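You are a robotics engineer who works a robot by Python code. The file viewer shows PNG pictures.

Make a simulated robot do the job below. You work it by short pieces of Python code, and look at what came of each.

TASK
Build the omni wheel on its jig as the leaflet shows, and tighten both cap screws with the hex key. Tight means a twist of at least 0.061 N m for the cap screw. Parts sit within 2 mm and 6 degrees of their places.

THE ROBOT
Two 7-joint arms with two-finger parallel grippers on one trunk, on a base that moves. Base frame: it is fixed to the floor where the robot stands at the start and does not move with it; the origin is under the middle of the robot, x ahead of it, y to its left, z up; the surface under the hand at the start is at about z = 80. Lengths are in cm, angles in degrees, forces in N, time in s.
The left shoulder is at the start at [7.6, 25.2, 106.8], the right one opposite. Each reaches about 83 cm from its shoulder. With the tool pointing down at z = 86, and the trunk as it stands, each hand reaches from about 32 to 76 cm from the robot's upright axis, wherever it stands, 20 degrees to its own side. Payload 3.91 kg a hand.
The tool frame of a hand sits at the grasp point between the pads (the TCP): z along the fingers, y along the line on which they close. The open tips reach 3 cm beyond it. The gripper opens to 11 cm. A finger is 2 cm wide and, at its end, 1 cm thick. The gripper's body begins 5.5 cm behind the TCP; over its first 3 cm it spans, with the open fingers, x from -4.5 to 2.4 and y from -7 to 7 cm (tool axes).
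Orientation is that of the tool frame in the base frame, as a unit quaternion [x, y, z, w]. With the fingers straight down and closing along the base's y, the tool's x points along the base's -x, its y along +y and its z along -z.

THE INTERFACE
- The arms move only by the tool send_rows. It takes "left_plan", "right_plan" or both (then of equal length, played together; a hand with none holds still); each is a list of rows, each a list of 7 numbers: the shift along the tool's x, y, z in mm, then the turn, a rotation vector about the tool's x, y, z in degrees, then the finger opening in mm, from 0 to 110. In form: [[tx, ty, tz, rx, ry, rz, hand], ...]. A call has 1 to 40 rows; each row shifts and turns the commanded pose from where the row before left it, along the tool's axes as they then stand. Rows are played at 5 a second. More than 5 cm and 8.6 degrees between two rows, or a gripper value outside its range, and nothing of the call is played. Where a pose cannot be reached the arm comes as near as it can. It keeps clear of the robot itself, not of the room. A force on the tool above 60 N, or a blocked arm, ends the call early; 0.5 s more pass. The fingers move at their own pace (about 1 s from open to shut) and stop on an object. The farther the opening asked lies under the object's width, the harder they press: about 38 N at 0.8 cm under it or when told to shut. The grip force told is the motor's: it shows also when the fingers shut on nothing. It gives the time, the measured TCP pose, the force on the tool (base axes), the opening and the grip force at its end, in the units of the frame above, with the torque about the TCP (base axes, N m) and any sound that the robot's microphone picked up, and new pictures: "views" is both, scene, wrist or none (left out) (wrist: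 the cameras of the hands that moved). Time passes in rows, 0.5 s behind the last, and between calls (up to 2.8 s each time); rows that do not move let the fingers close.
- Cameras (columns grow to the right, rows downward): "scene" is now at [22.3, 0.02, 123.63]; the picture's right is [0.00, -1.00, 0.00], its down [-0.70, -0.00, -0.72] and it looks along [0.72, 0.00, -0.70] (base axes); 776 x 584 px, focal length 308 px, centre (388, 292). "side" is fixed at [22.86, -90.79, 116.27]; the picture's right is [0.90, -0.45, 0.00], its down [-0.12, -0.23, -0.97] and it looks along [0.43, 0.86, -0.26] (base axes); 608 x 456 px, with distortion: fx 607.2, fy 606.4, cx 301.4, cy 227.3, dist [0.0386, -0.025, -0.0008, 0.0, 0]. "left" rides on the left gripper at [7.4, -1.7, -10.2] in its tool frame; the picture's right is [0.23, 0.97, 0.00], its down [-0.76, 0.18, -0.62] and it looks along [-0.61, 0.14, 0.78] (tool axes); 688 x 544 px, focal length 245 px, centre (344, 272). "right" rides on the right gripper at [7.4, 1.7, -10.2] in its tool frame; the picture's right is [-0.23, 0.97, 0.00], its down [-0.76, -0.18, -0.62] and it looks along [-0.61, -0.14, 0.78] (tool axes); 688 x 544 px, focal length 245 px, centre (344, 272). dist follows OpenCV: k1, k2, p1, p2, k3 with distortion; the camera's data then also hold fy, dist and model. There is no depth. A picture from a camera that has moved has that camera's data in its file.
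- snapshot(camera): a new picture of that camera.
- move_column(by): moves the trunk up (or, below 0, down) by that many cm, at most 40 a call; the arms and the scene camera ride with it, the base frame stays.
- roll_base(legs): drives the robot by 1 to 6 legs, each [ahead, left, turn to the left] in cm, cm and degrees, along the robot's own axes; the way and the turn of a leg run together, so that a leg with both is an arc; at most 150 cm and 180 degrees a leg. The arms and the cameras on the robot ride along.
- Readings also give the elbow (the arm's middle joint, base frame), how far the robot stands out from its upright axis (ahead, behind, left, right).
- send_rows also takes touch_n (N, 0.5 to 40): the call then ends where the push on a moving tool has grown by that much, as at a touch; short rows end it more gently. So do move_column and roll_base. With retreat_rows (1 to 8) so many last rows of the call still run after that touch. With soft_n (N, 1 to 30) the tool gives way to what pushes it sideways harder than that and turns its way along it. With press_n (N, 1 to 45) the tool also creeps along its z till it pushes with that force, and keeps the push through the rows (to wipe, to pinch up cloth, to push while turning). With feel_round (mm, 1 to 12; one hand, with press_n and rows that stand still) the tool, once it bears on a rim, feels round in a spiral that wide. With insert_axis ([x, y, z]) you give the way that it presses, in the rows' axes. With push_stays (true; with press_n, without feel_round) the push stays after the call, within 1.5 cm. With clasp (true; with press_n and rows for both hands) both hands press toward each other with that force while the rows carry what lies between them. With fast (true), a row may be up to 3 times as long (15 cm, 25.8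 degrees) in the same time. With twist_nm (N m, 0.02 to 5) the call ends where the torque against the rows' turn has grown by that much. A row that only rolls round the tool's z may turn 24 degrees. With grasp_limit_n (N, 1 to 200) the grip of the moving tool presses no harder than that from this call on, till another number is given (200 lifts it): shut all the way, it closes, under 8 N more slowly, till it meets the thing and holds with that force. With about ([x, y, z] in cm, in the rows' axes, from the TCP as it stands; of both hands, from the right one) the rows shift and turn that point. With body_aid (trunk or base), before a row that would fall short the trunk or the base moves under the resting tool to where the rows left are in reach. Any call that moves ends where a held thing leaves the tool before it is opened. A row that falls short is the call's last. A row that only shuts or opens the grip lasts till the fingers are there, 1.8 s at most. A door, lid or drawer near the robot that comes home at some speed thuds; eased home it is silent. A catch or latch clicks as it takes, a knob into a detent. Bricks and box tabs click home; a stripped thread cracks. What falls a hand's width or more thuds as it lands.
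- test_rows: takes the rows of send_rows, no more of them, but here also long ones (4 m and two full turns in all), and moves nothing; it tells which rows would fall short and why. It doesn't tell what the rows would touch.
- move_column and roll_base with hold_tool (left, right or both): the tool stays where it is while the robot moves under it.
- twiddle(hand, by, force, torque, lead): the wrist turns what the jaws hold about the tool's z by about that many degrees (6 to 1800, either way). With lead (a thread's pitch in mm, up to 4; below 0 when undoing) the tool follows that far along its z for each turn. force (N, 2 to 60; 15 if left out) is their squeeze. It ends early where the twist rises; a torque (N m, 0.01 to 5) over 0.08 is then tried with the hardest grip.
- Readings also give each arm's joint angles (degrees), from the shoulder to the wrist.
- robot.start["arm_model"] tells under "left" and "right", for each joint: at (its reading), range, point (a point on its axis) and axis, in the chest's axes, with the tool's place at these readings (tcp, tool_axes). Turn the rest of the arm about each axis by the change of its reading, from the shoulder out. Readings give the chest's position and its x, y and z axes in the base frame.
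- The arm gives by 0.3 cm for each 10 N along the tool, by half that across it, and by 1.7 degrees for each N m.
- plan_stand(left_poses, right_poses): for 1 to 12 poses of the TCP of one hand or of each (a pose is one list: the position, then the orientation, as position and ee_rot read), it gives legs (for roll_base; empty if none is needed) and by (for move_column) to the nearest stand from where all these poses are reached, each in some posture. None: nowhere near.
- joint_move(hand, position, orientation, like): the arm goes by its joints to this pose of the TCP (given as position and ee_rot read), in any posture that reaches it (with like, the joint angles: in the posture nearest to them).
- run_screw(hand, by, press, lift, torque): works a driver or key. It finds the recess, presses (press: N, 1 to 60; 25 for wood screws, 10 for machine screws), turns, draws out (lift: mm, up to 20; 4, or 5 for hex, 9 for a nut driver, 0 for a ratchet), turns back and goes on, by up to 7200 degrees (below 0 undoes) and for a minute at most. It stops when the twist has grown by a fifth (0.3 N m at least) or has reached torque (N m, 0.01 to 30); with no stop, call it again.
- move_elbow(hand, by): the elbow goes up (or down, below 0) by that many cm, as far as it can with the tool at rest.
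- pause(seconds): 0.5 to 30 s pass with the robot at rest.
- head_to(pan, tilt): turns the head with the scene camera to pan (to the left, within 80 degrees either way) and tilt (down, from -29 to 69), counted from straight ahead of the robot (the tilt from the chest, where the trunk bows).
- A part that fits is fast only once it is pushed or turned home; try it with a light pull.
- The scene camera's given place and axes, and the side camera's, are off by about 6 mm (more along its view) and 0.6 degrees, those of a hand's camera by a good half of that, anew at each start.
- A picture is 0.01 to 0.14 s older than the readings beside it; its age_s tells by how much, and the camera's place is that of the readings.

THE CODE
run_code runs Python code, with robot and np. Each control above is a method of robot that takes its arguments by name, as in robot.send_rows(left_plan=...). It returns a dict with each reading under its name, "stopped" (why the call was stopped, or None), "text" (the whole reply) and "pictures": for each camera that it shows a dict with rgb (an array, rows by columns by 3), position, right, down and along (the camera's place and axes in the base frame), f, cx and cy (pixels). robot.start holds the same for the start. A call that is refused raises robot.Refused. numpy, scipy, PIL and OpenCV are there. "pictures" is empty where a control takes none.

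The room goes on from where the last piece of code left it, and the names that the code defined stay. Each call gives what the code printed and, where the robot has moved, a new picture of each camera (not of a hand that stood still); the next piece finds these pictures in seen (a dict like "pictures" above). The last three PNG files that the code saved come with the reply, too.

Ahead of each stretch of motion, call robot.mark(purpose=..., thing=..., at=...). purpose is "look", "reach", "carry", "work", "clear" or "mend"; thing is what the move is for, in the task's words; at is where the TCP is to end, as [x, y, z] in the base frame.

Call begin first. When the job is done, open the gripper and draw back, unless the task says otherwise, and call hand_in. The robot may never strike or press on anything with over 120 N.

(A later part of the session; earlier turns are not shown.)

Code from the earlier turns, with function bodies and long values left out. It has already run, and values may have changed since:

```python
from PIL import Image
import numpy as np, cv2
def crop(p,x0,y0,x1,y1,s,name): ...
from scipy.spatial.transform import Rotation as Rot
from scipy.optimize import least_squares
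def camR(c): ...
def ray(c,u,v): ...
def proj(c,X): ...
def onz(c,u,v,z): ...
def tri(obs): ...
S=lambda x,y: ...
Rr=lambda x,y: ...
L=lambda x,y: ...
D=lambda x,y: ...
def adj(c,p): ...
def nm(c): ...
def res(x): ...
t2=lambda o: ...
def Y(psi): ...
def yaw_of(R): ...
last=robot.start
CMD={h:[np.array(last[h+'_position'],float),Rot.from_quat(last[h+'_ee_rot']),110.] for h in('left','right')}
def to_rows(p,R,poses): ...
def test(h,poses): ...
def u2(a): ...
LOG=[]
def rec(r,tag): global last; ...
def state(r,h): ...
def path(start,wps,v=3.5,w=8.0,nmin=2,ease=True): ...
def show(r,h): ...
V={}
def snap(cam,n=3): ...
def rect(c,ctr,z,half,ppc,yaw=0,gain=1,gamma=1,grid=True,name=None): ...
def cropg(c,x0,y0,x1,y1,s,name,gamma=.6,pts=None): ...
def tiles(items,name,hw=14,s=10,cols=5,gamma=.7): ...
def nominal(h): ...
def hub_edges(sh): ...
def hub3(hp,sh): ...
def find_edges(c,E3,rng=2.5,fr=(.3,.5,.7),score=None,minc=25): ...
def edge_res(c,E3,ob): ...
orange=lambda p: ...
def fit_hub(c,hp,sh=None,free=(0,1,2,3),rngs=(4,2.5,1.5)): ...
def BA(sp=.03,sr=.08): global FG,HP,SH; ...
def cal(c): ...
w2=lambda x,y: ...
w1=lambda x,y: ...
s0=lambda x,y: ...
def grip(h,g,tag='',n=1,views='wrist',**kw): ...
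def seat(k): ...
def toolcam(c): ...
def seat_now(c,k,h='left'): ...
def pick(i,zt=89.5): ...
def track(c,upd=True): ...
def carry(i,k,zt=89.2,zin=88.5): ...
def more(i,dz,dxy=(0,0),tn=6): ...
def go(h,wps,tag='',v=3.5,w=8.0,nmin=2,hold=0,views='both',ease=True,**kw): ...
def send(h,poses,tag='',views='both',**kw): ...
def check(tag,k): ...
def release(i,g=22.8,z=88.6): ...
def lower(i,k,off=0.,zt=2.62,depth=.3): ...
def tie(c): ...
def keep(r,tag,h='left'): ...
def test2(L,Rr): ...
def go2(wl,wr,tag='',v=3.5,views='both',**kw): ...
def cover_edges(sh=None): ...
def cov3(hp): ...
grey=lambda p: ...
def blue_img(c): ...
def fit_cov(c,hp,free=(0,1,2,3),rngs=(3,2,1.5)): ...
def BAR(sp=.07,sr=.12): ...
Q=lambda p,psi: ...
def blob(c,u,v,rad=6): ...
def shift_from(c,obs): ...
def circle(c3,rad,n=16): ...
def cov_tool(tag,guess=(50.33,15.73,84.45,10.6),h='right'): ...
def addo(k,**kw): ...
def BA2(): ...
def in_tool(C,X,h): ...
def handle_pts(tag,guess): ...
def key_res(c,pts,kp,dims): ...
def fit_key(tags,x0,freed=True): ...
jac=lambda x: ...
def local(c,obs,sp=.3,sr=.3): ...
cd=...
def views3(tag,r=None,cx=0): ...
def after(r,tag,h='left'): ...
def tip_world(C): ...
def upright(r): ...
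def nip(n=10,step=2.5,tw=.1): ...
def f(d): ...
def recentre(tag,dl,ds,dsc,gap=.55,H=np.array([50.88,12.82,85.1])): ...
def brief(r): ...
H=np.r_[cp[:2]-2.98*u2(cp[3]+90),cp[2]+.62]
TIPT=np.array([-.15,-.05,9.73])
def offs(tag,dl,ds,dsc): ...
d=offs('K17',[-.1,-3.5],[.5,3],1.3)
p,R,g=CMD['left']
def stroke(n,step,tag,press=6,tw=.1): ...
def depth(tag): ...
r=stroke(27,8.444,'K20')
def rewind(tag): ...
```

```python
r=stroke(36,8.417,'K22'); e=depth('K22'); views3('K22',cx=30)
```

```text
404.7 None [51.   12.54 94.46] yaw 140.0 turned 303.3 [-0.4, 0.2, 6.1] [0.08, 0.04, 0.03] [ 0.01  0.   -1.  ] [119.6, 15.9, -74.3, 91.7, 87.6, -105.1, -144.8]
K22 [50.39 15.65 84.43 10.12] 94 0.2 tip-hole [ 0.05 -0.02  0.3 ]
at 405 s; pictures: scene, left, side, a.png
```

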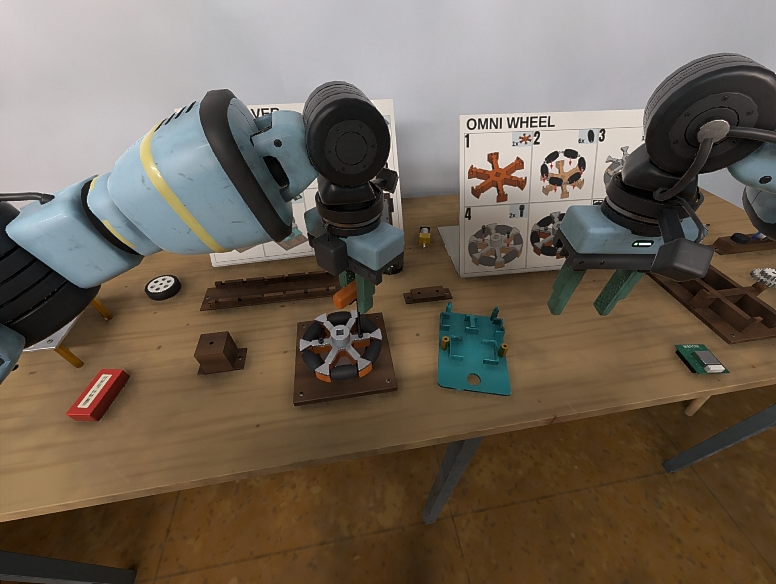

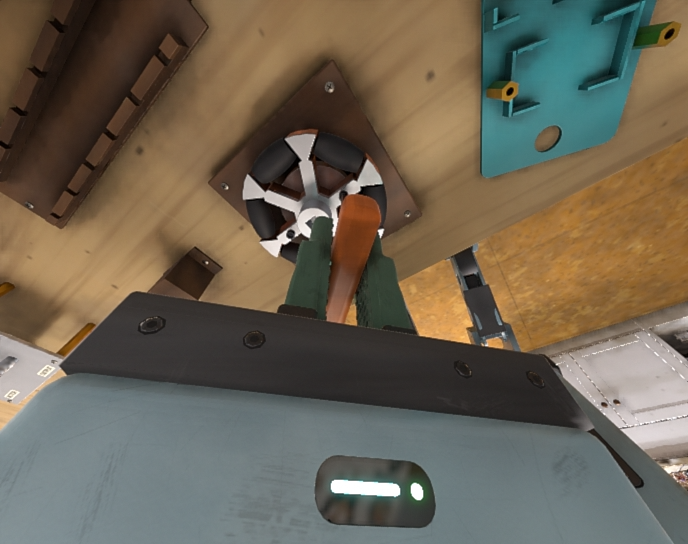

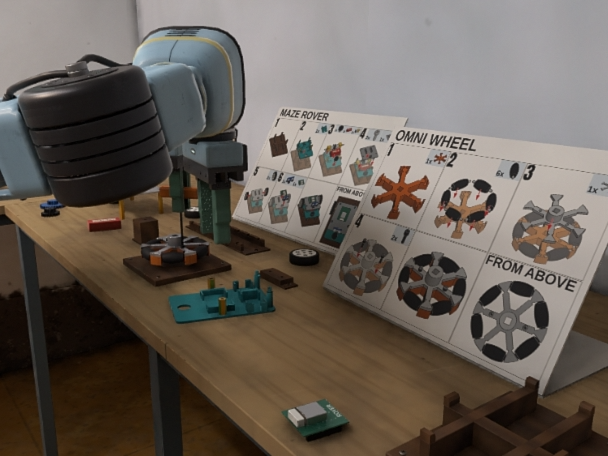

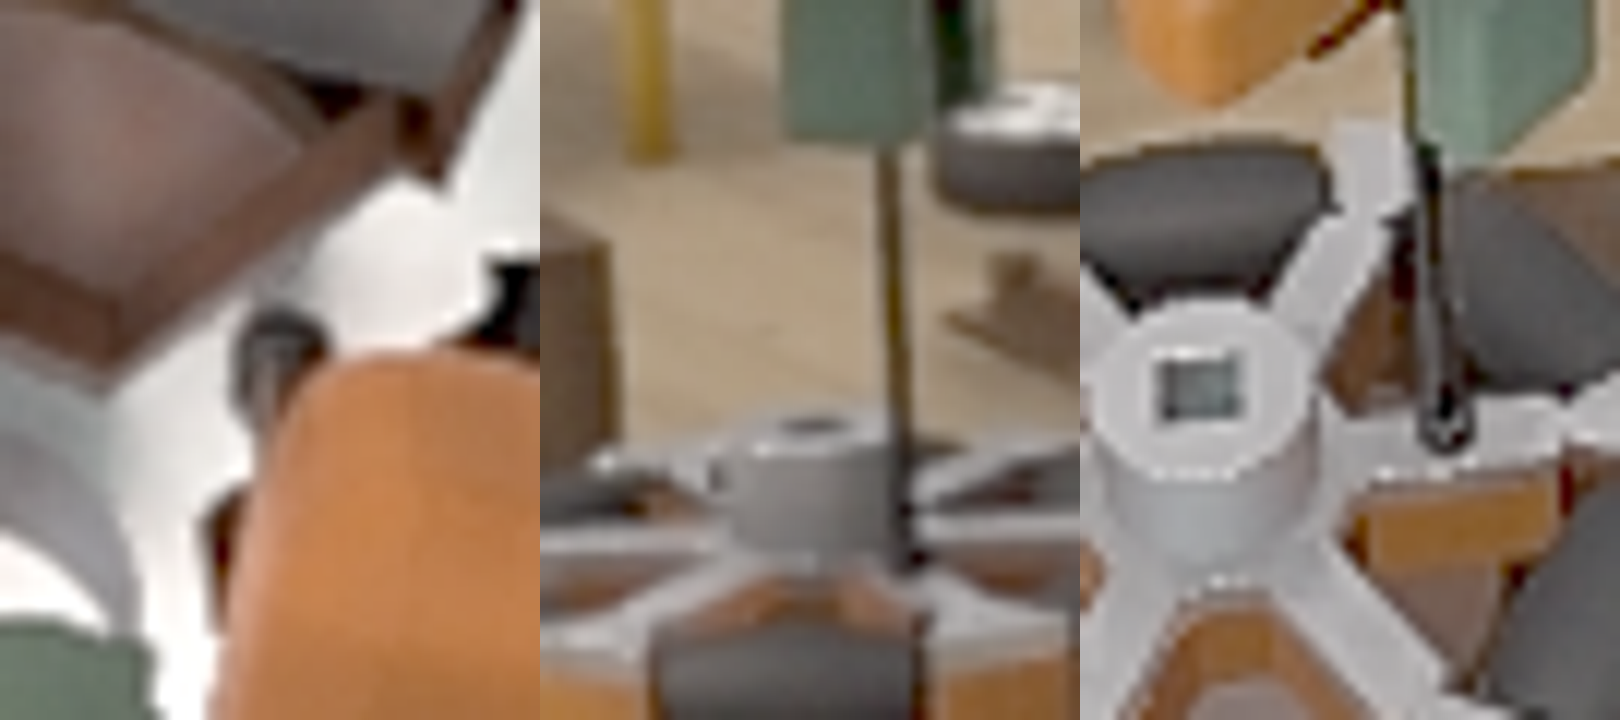

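```python
def rewind(tag):
    a=303; sh=(Rot.from_euler('z',a,degrees=True).apply(TIPT)-TIPT)*10
    rows=[[0,0,-1.5,0,0,-3,0],[0,0,-3.3,0,0,0,0],[0,0,-3.2,0,0,0,0]]+[[0,0,0,0,0,-s_,0] for s_ in [12]+[23]*12+[12]]+[[float(sh[0]),float(sh[1]),2.5,0,0,0,0]]
    q=rec(robot.send_rows(left_plan=rows,views='wrist'),tag); keep(q,tag); print(q['t'],q['stopped'],q['left_force'],q['left_joint angles']); return depth(tag)
e=rewind('K23')
if np.linalg.norm(e[:2]-[.03,-.03])<.1:
    r=stroke(40,7.575,'K24'); e=depth('K24'); views3('K24',cx=30)
else: views3('K23',cx=30)
```

```text
408.7 None [-0.7, 0.9, 0.4] [130.8, 17.5, -88.6, 91.9, 98.3, -93.7, 157.8]
K23 [50.43 15.57 84.51  9.82] 78 0.22 tip-hole [ 0.07 -0.04  0.58]
417.1 None [51.03 12.68 94.46] yaw 139.8 turned 302.8 [-1.1, 1.6, 3.7] [0.14, 0.08, 0.01] [ 0.01  0.   -1.  ] [120.9, 16.2, -76.4, 91.7, 88.9, -103.5, -145.0]
K24 [50.42 15.8  84.48 10.13] 95 0.2 tip-hole [ 0.06 -0.01  0.25]
at 417 s; pictures: scene, side, a.png
```

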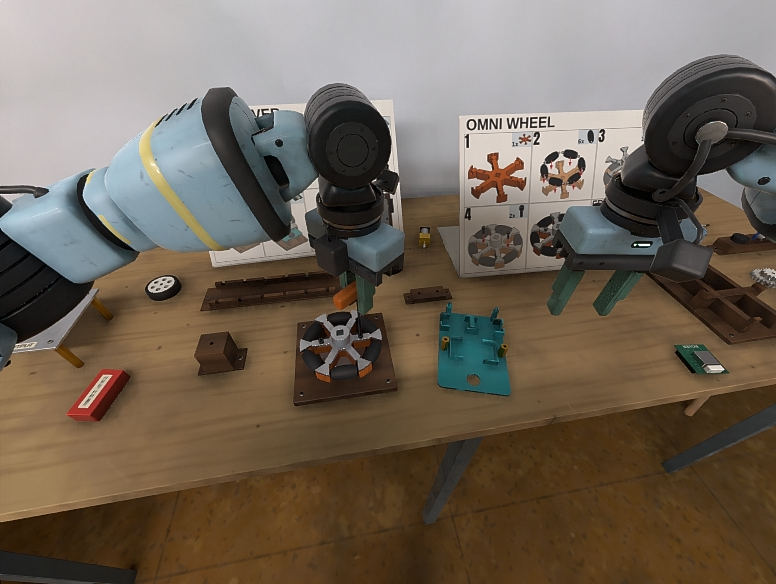

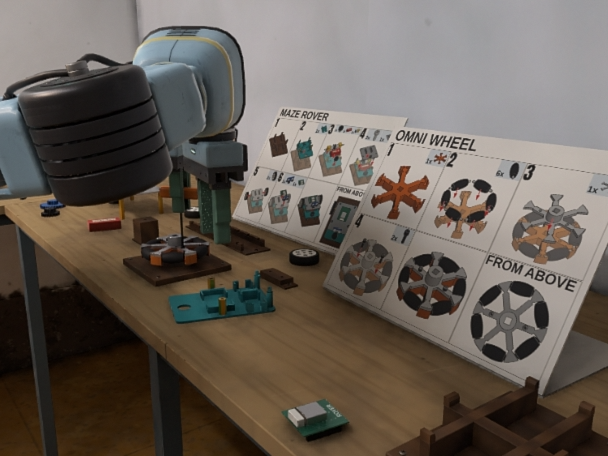

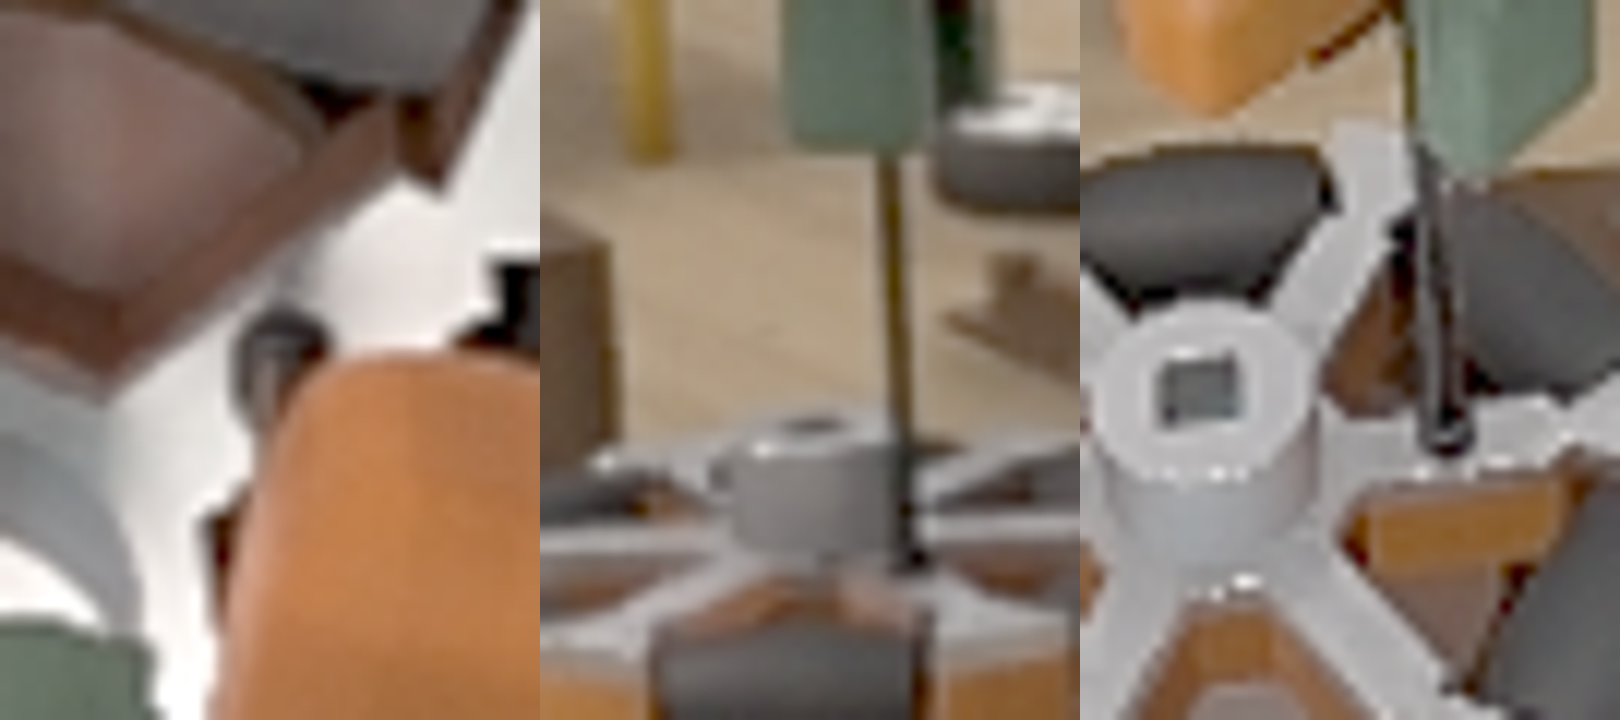

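```python
e=rewind('K25')
if np.linalg.norm(e[:2]-[.03,-.03])<.1:
    r=stroke(40,5,'K26'); e=depth('K26')
    if not r['stopped']: r=stroke(26,103/26,'K26'); e=depth('K26')
    views3('K26',cx=30); print(r['text'][-250:])
else: views3('K25',cx=30)
```

```text
420.9 None [-0.3, 0.0, 0.1] [127.1, 17.2, -84.2, 91.7, 95.1, -97.2, 157.9]
K25 [50.38 15.66 84.64  9.95] 79 0.23 tip-hole [ 0.1  -0.04  0.49]
429.3 None [51.09 12.95 94.43] yaw -117.2 turned 200.3 [-2.6, 2.7, 5.7] [0.17, 0.18, 0.0] [-0.  0. -1.] [121.2, 16.8, -77.1, 91.7, 89.7, -102.8, -42.4]
K26 [50.44 15.76 84.5   9.81] 123 0.26 tip-hole [0.   0.02 0.21]
434.4 stopped in row 20 (left hand): the torque grew by the amount asked; the commanded pose is now the measured one [51.18 12.71 94.47] yaw 167.0 turned 75.6 [0.8, 0.9, 0.0] [0.01, 0.0, 0.06] [ 0.  0. -1.] [120.1, 16.3, -75.7, 91.8, 88.4, -103.9, -118.0]
K26 [50.5  15.75 84.55  9.78] 109 0.2 tip-hole [ 0.06 -0.    0.19]
hest position: [5.86, 8.86, 107.6]
chest axes: [[0.8475, 0.0, -0.5308], [0.0, 1.0, 0.0], [0.5308, 0.0, 0.8475]]
head pan, tilt: [0.1, 44.3]
stopped in row 20 (left hand): the torque grew by the amount asked; the commanded pose is now the measured one
at 434 s; pictures: scene, left, side, a.png
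```

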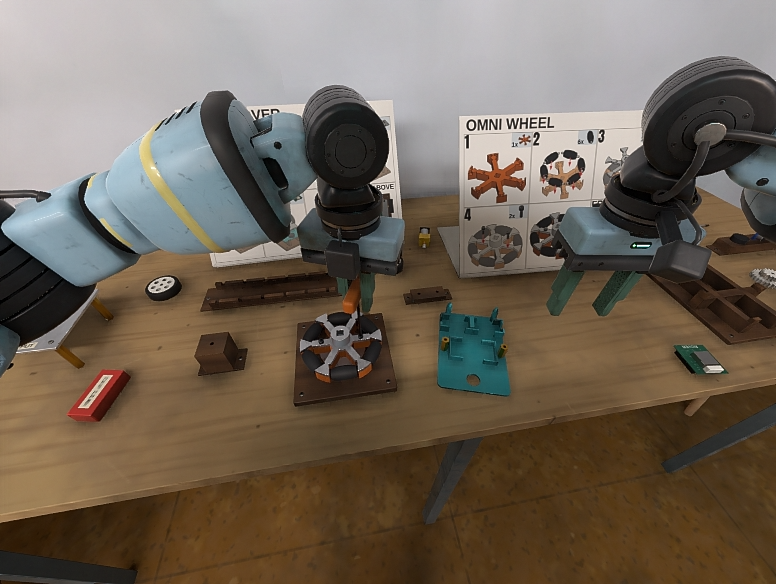

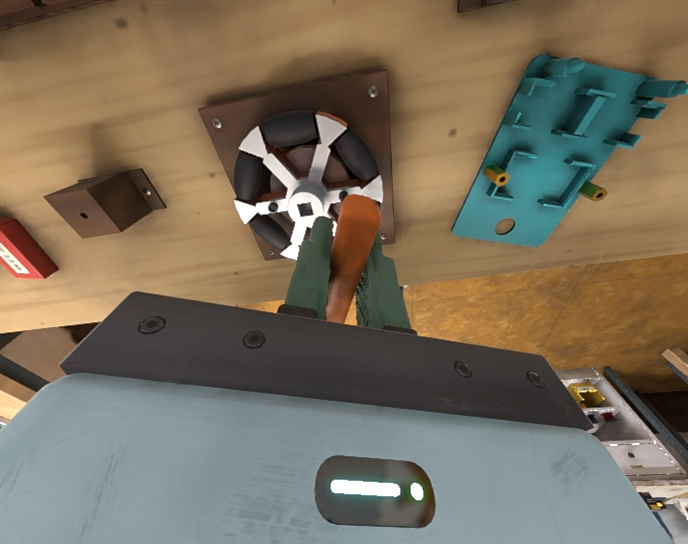

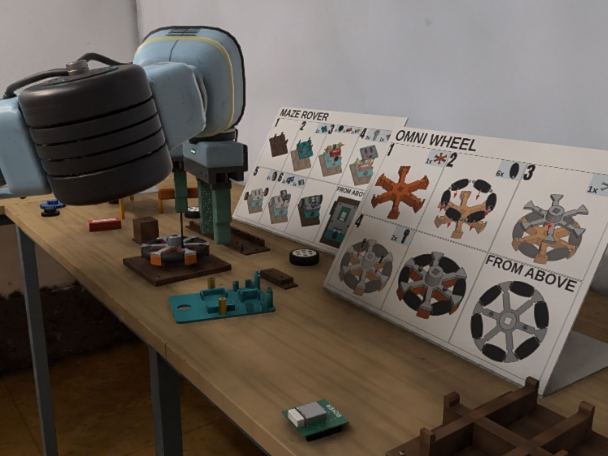

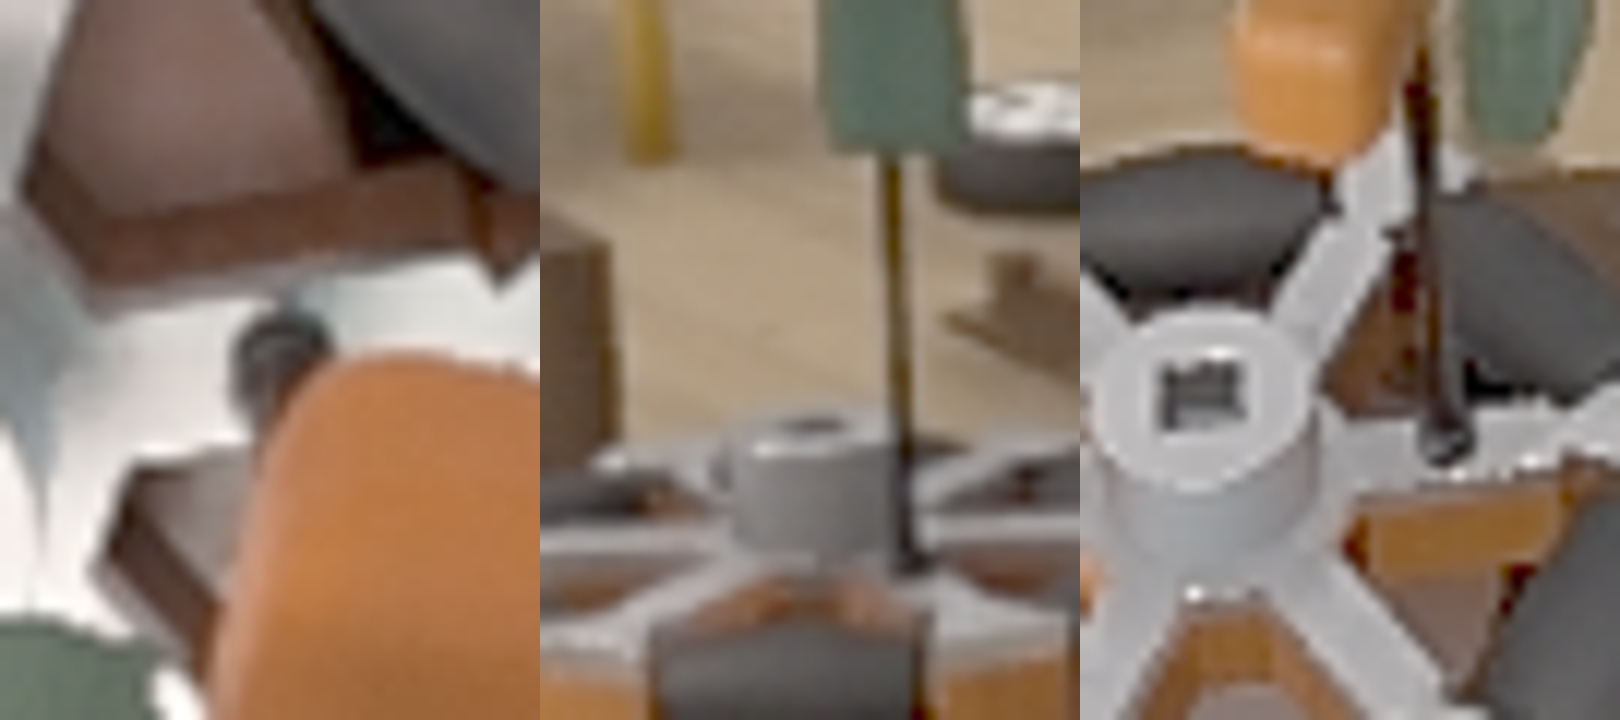

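```python
q=rec(robot.pause(seconds=0.5),'pause'); print(q['left_force'],q['left_ft_torque'])
t0=(q['left_ft_torque'][2]+r['left_ft_torque'][2])/2
r=stroke(6,2,'K27',tw=float(np.clip(.11-t0,.06,.1))); e=depth('K27')
print([ (tag,[l for l in x['text'].split('\n') if 'sound' in l or 'crack' in l or 'thud' in l or 'heard' in l]) for tag,x in LOG if any(w in x['text'] for w in('sound','crack','thud','heard'))])
```

```text
[-0.5, -0.8, -0.5] [0.05, -0.02, 0.02]
435.9 stopped in row 3 (left hand): the torque grew by the amount asked; the commanded pose is now the measured one [51.14 12.71 94.47] yaw 165.2 turned 1.7 [0.2, 1.4, 0.5] [-0.01, 0.0, 0.02] [ 0.  0. -1.] [120.0, 16.3, -75.6, 92.0, 88.2, -103.9, -119.7]
K27 [50.51 15.76 84.55  9.34] 108 0.19 tip-hole [ 0.06 -0.    0.19]
[]
at 436 s; pictures: scene, side
```

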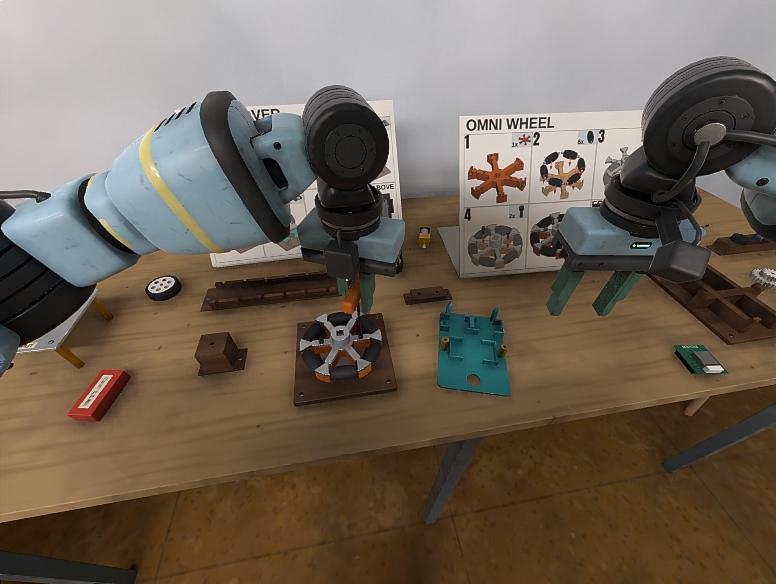

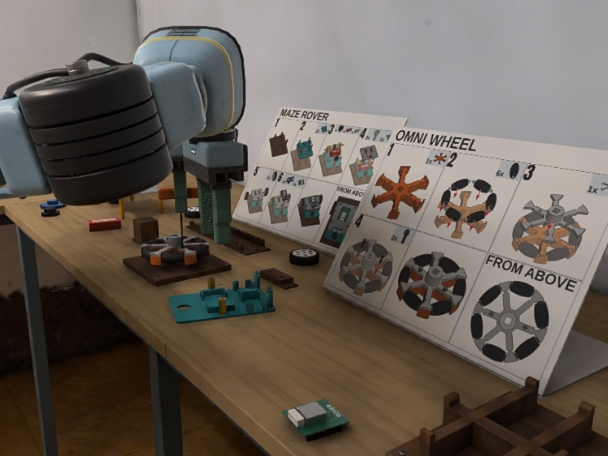

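```python
r=rec(robot.send_rows(left_plan=[[0,0,.5,0,0,1.25,0]]*2+[[0,0,0,0,0,0,0]]*2,views='none'),'hold'); print(r['left_force'],r['left_ft_torque'],r['left_joint angles'],r['stopped'])
for _ in range(2):
    r=rec(robot.pause(seconds=0.5),'pause'); print(r['left_force'],r['left_ft_torque'])
print(r['text'][-300:])
```

```text
[-1.9, 0.8, 2.7] [-0.05, 0.12, 0.11] [122.6, 16.9, -79.0, 91.7, 90.9, -101.1, -122.0] None
[-2.5, 0.6, 3.2] [0.0, 0.11, 0.09]
[-2.6, 0.1, 2.7] [0.01, 0.14, 0.1]
_elbow: [30.62, -40.12, 111.39]
trunk travel left (down, up): [-32.9, 18.6]
robot x, y, heading: [0.18, 9.12, 0.1]
stands out: [61.1, 31.1, 38.7, 55.8]
chest position: [5.82, 8.87, 107.64]
chest axes: [[0.8479, 0.0, -0.5302], [-0.0001, 1.0, 0.0], [0.5302, 0.0001, 0.8479]]
head pan, tilt: [0.1, 44.3]
at 438 s; pictures: scene, side
```

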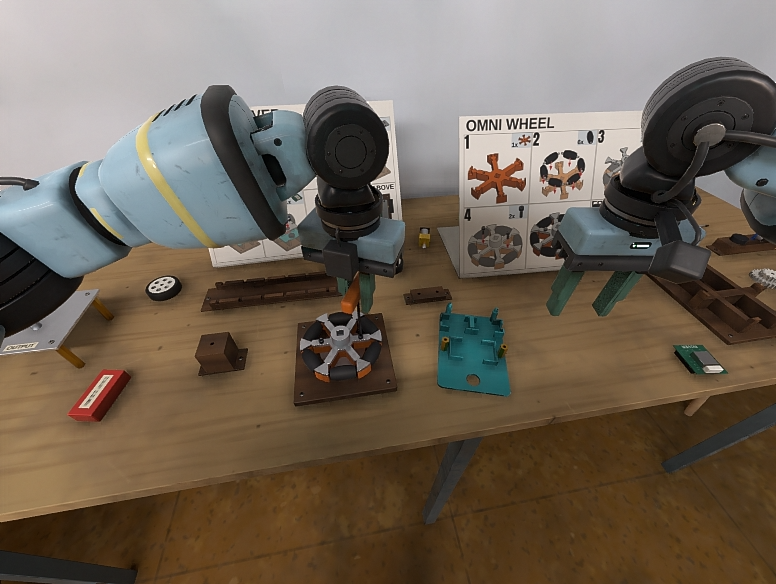

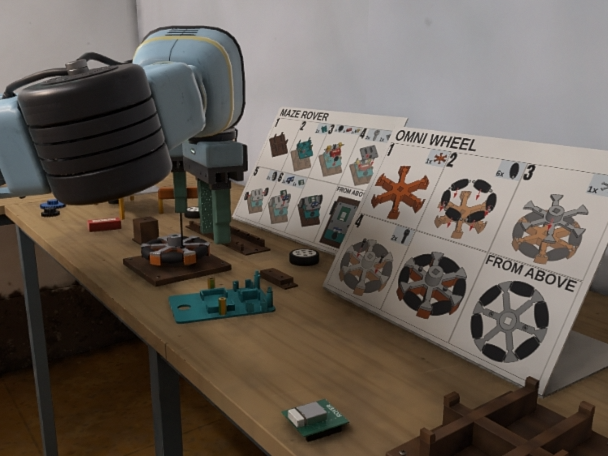

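```python
robot.mark(purpose='carry',thing='hex key, back to its stand',at=[49.2,34.95,90.25])
r=rec(robot.send_rows(left_plan=[[0,0,0,0,0,-2.5,0],[0,0,-.5,0,0,-2.5,0],[0,0,-2.5,0,0,0,0],[0,0,-3.5,0,0,0,0],[0,0,-3.5,0,0,0,0]],views='wrist'),'out'); keep(r,'K28'); print(r['left_force'],r['left_ft_torque']); e=depth('K28')
assert np.linalg.norm(r['left_force'])<2.2 and e[2]>.8
p,R=state(r,'left'); CMD['left']=[p,R,0.]; tg=np.array([49.2,34.92])
r=go('left',[([*(p[:2]*.96+tg*.04),96.7],Y(-182),0),([*(p[:2]*.1+tg*.9),96.6],Y(-78),0),([*tg,95.25],Y(-64.85),0)],'K29',v=2.5); keep(r,'K29')
c=V['K29']; sd=robot.snapshot(camera='side')['pictures']['side']; sc=r['pictures']['scene']; V['K29scene']=sc
Image.fromarray(np.hstack([cropg(c,320,165,365,225,12,None,gamma=.6),cropg(sd,122,180,167,240,12,None,gamma=.5),cropg(sc,188,300,233,360,12,None,gamma=.5)])).save('a.png')
```

```text
[-0.1, -0.8, -0.6] [-0.01, 0.0, 0.01]
K28 [50.41 15.68 84.39  9.56] 113 0.18 tip-hole [0.09 0.02 1.09]
t=443.3 left p=[49.06 34.85 95.29] yaw=-64.68 dp=[-0.14 -0.07  0.04] drot=[ 0.25 -0.03  0.17] F=[-0.4, -0.2, -1.0] T=[0.01, -0.01, 0.03] w=1.5 gf=37.4 stop=None
   joints=[126.9, 52.2, -82.8, 108.7, 96.4, -99.7, -7.4] chest=[5.96, 8.94, 107.81]
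at 443 s; pictures: scene, left, side, a.png
```

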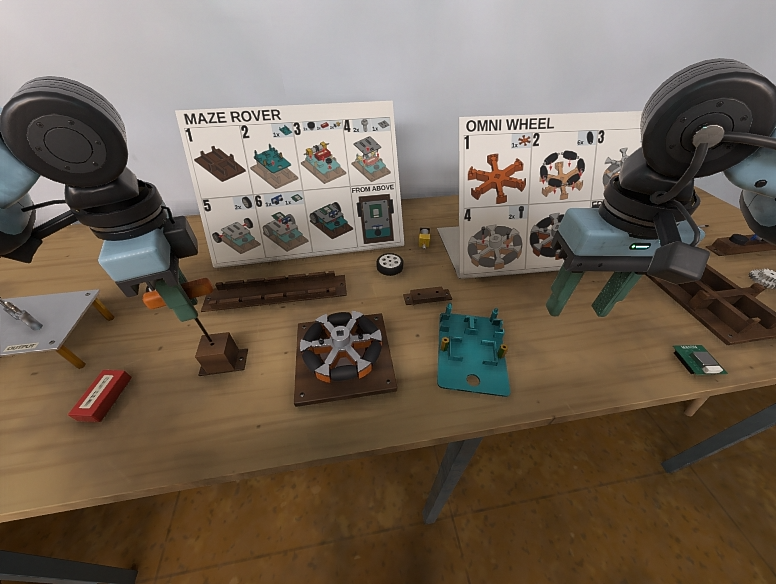

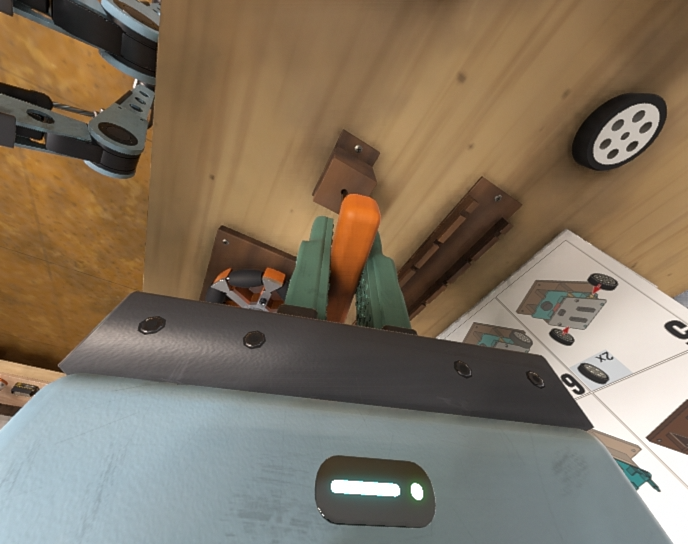

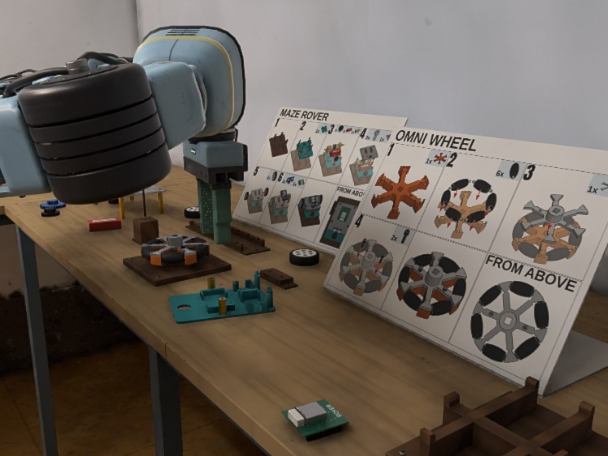

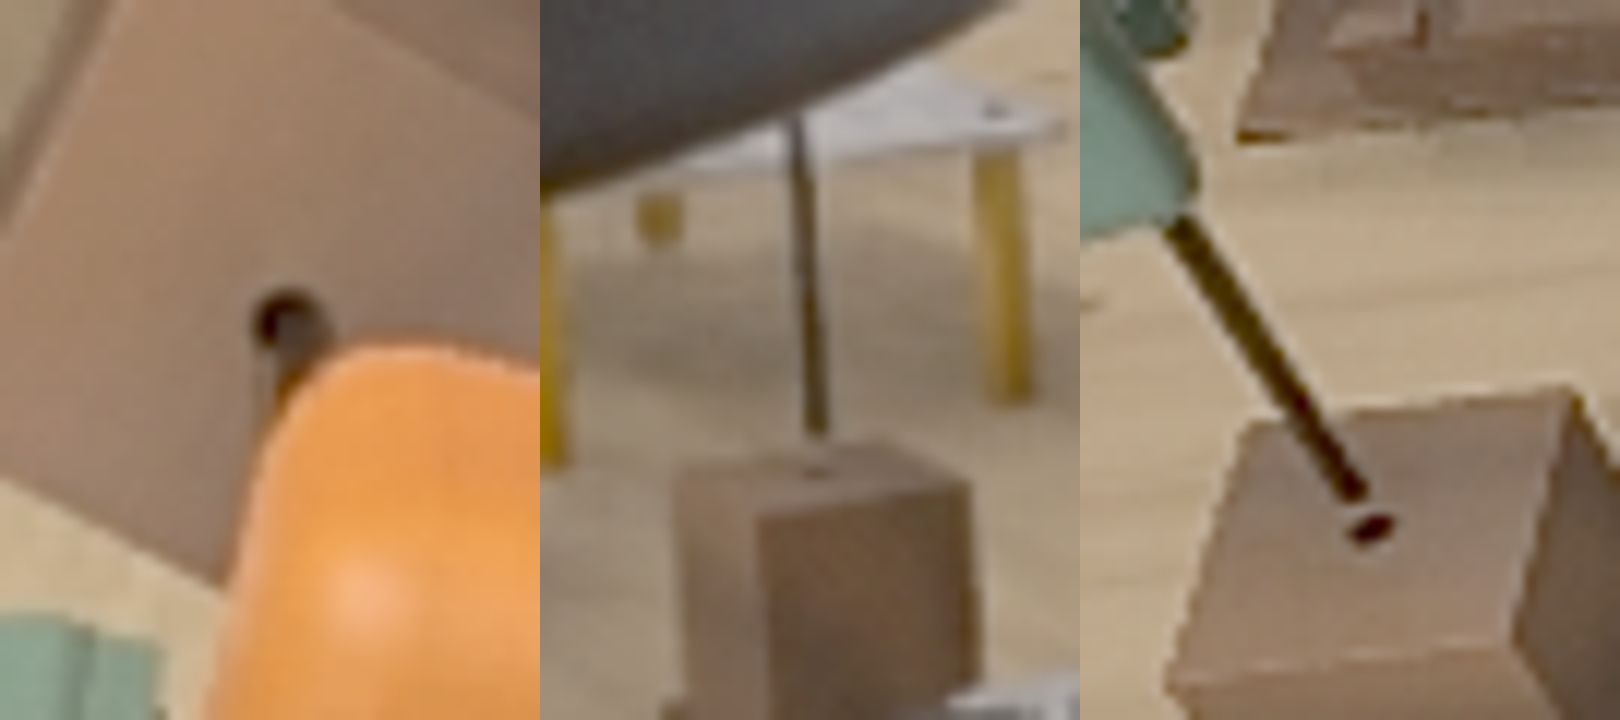

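```python
Hk=np.array([49.15,34.78,84.88]); cl=cal(V['K29']); cs=V['K29scene']
s_=least_squares(lambda d:np.r_[(proj(cl,Hk)-proj(cl,Hk-d))[0]-[.4,-3.3],(proj(cd,Hk)-proj(cd,Hk-d))[0]-[-.1,3.1],(proj(cs,Hk)-proj(cs,Hk-d))[0]-[1.45,2.9]],np.zeros(3)); d=s_.x; print(d,s_.fun)
p,R,g=CMD['left']
r=go('left',[(p+[d[0],d[1],-.3],R,0),(p+[d[0],d[1],-5.0],R,0)],'K30',v=.4,touch_n=5,views='wrist'); keep(r,'K30')
Image.fromarray(np.hstack([cropg(V[t],290,130,420,330,5,None,gamma=.7) for t in('K3','K30')])).save('a.png')
```

```text
[-0.    0.04 -0.68] [-0.14 -0.17  0.25 -0.02  0.04 -0.22]
t=446.2 left p=[49.2  35.   90.41] yaw=-64.84 dp=[0.   0.04 0.16] drot=[ 0.25 -0.03  0.01] F=[-0.2, 0.4, -1.2] T=[-0.01, 0.01, 0.0] w=1.5 gf=38.2 stop=None
   joints=[123.3, 53.1, -86.4, 110.2, 92.1, -94.2, -7.6] chest=[6.02, 9.06, 107.51]
at 446 s; pictures: scene, left, side, a.png
```

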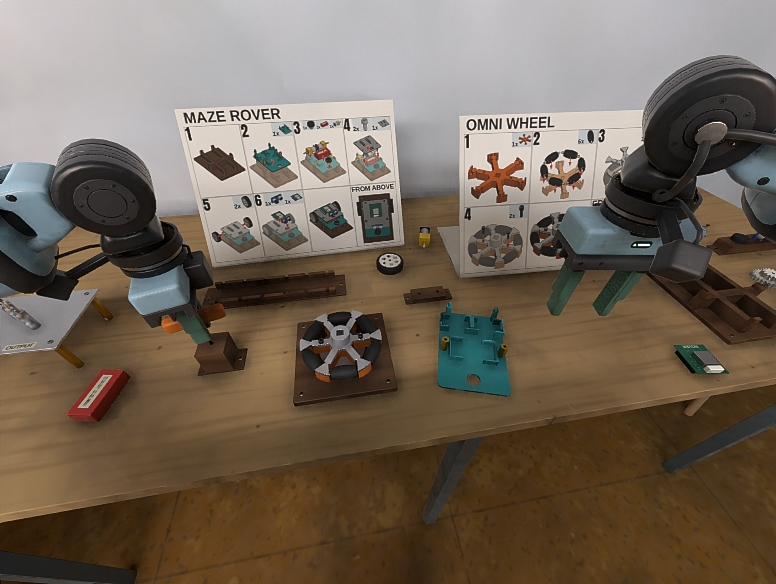

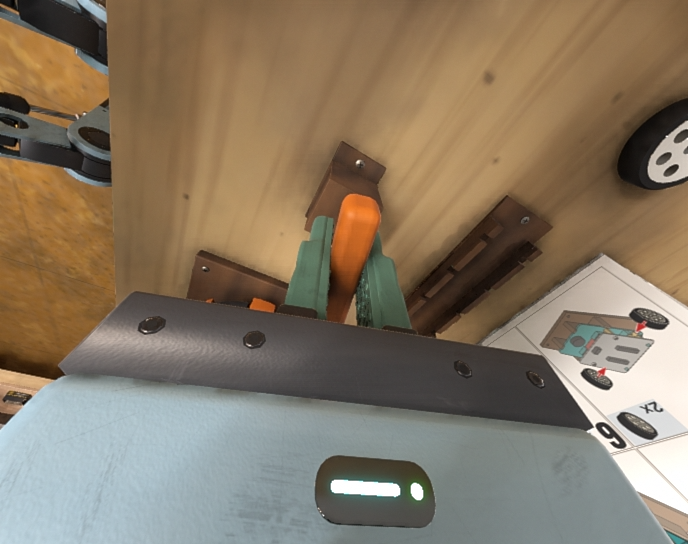

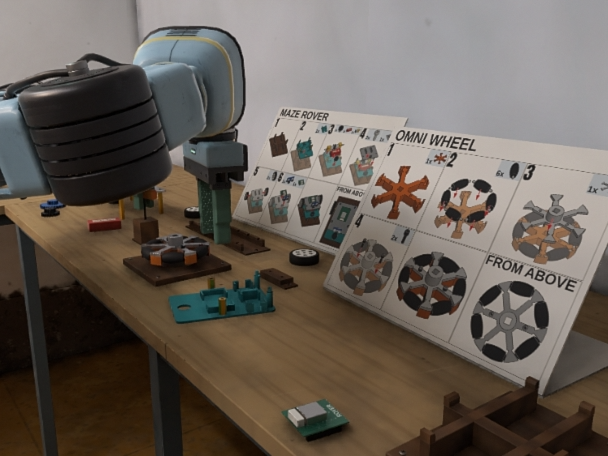

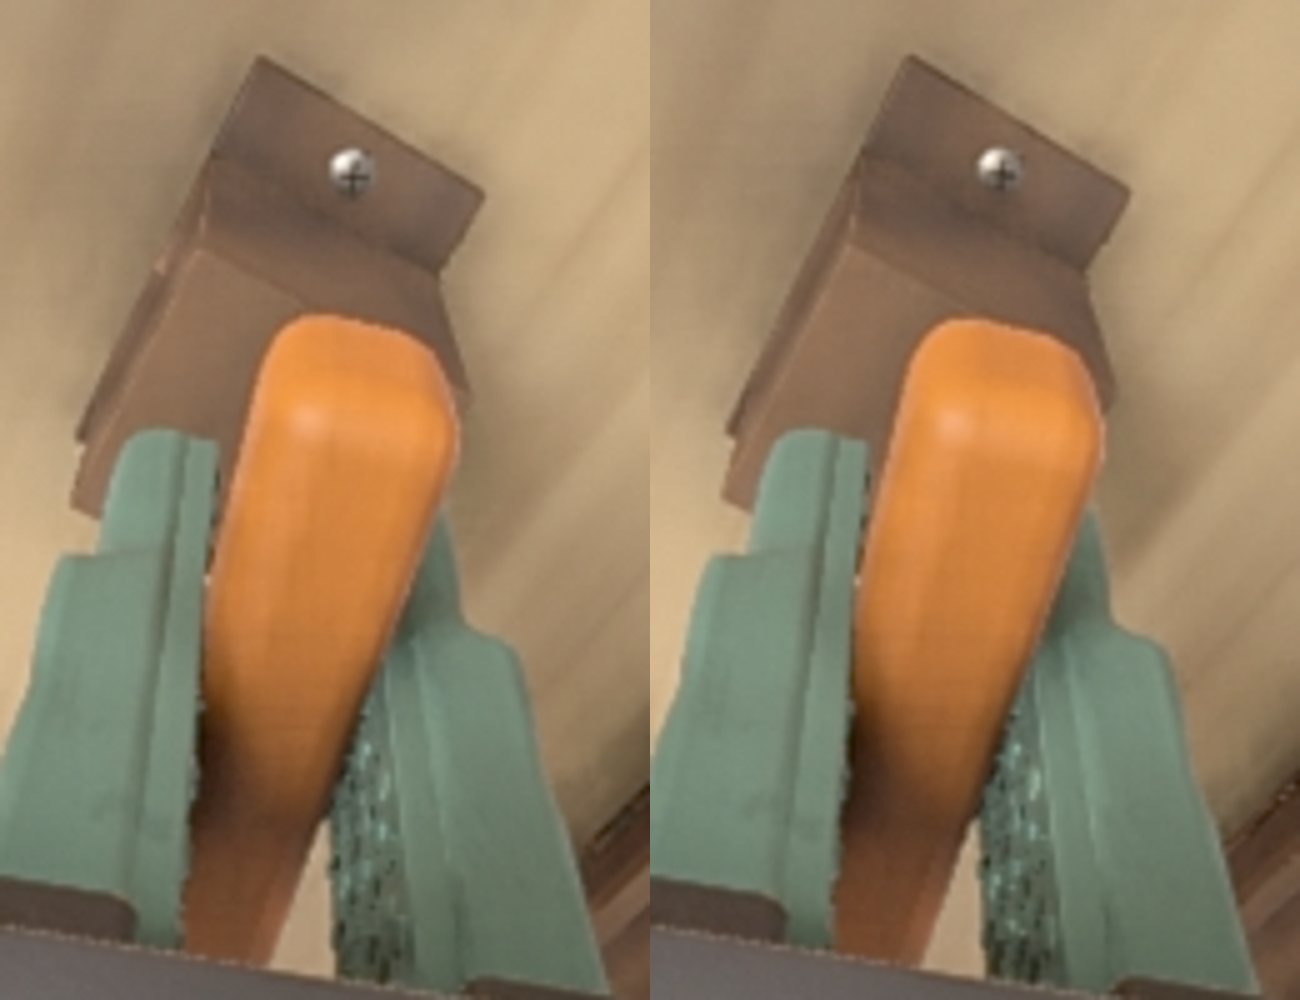

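```python
p,R,g=CMD['left']
robot.mark(purpose='clear',thing='hex key',at=[45,38,101])
a=(p,R,32.)
r=send('left',[a]+path(a,[([p[0],p[1],95.5],R,45),([45,38,101],R,60)],v=2.5),'end'); keep(r,'end')
sd=robot.snapshot(camera='side')['pictures']['side']; sc=robot.snapshot(camera='scene')['pictures']['scene']
Image.fromarray(np.vstack([cropg(sd,110,175,250,285,7,None,gamma=.6),cropg(sc,160,295,405,410,4,None,gamma=.7)])).save('a.png')
_=cropg(V['K28'],200,80,420,280,5,'b.png',gamma=.7)
print([tag for tag,x in LOG if any(w in x['text'] for w in('sound','crack','thud','heard'))])
```

```text
t=448.5 left p=[ 44.95  37.9  101.08] yaw=-64.84 dp=[-0.05 -0.1   0.08] drot=[0.22 0.13 0.01] F=[-0.3, 0.1, -0.6] T=[0.03, 0.0, -0.03] w=6.08 gf=0.0 stop=None
   joints=[133.5, 58.9, -79.4, 114.2, 104.3, -106.2, -7.0] chest=[6.02, 9.05, 107.56]
[]
at 449 s; pictures: scene, left, side, a.png, b.png
```

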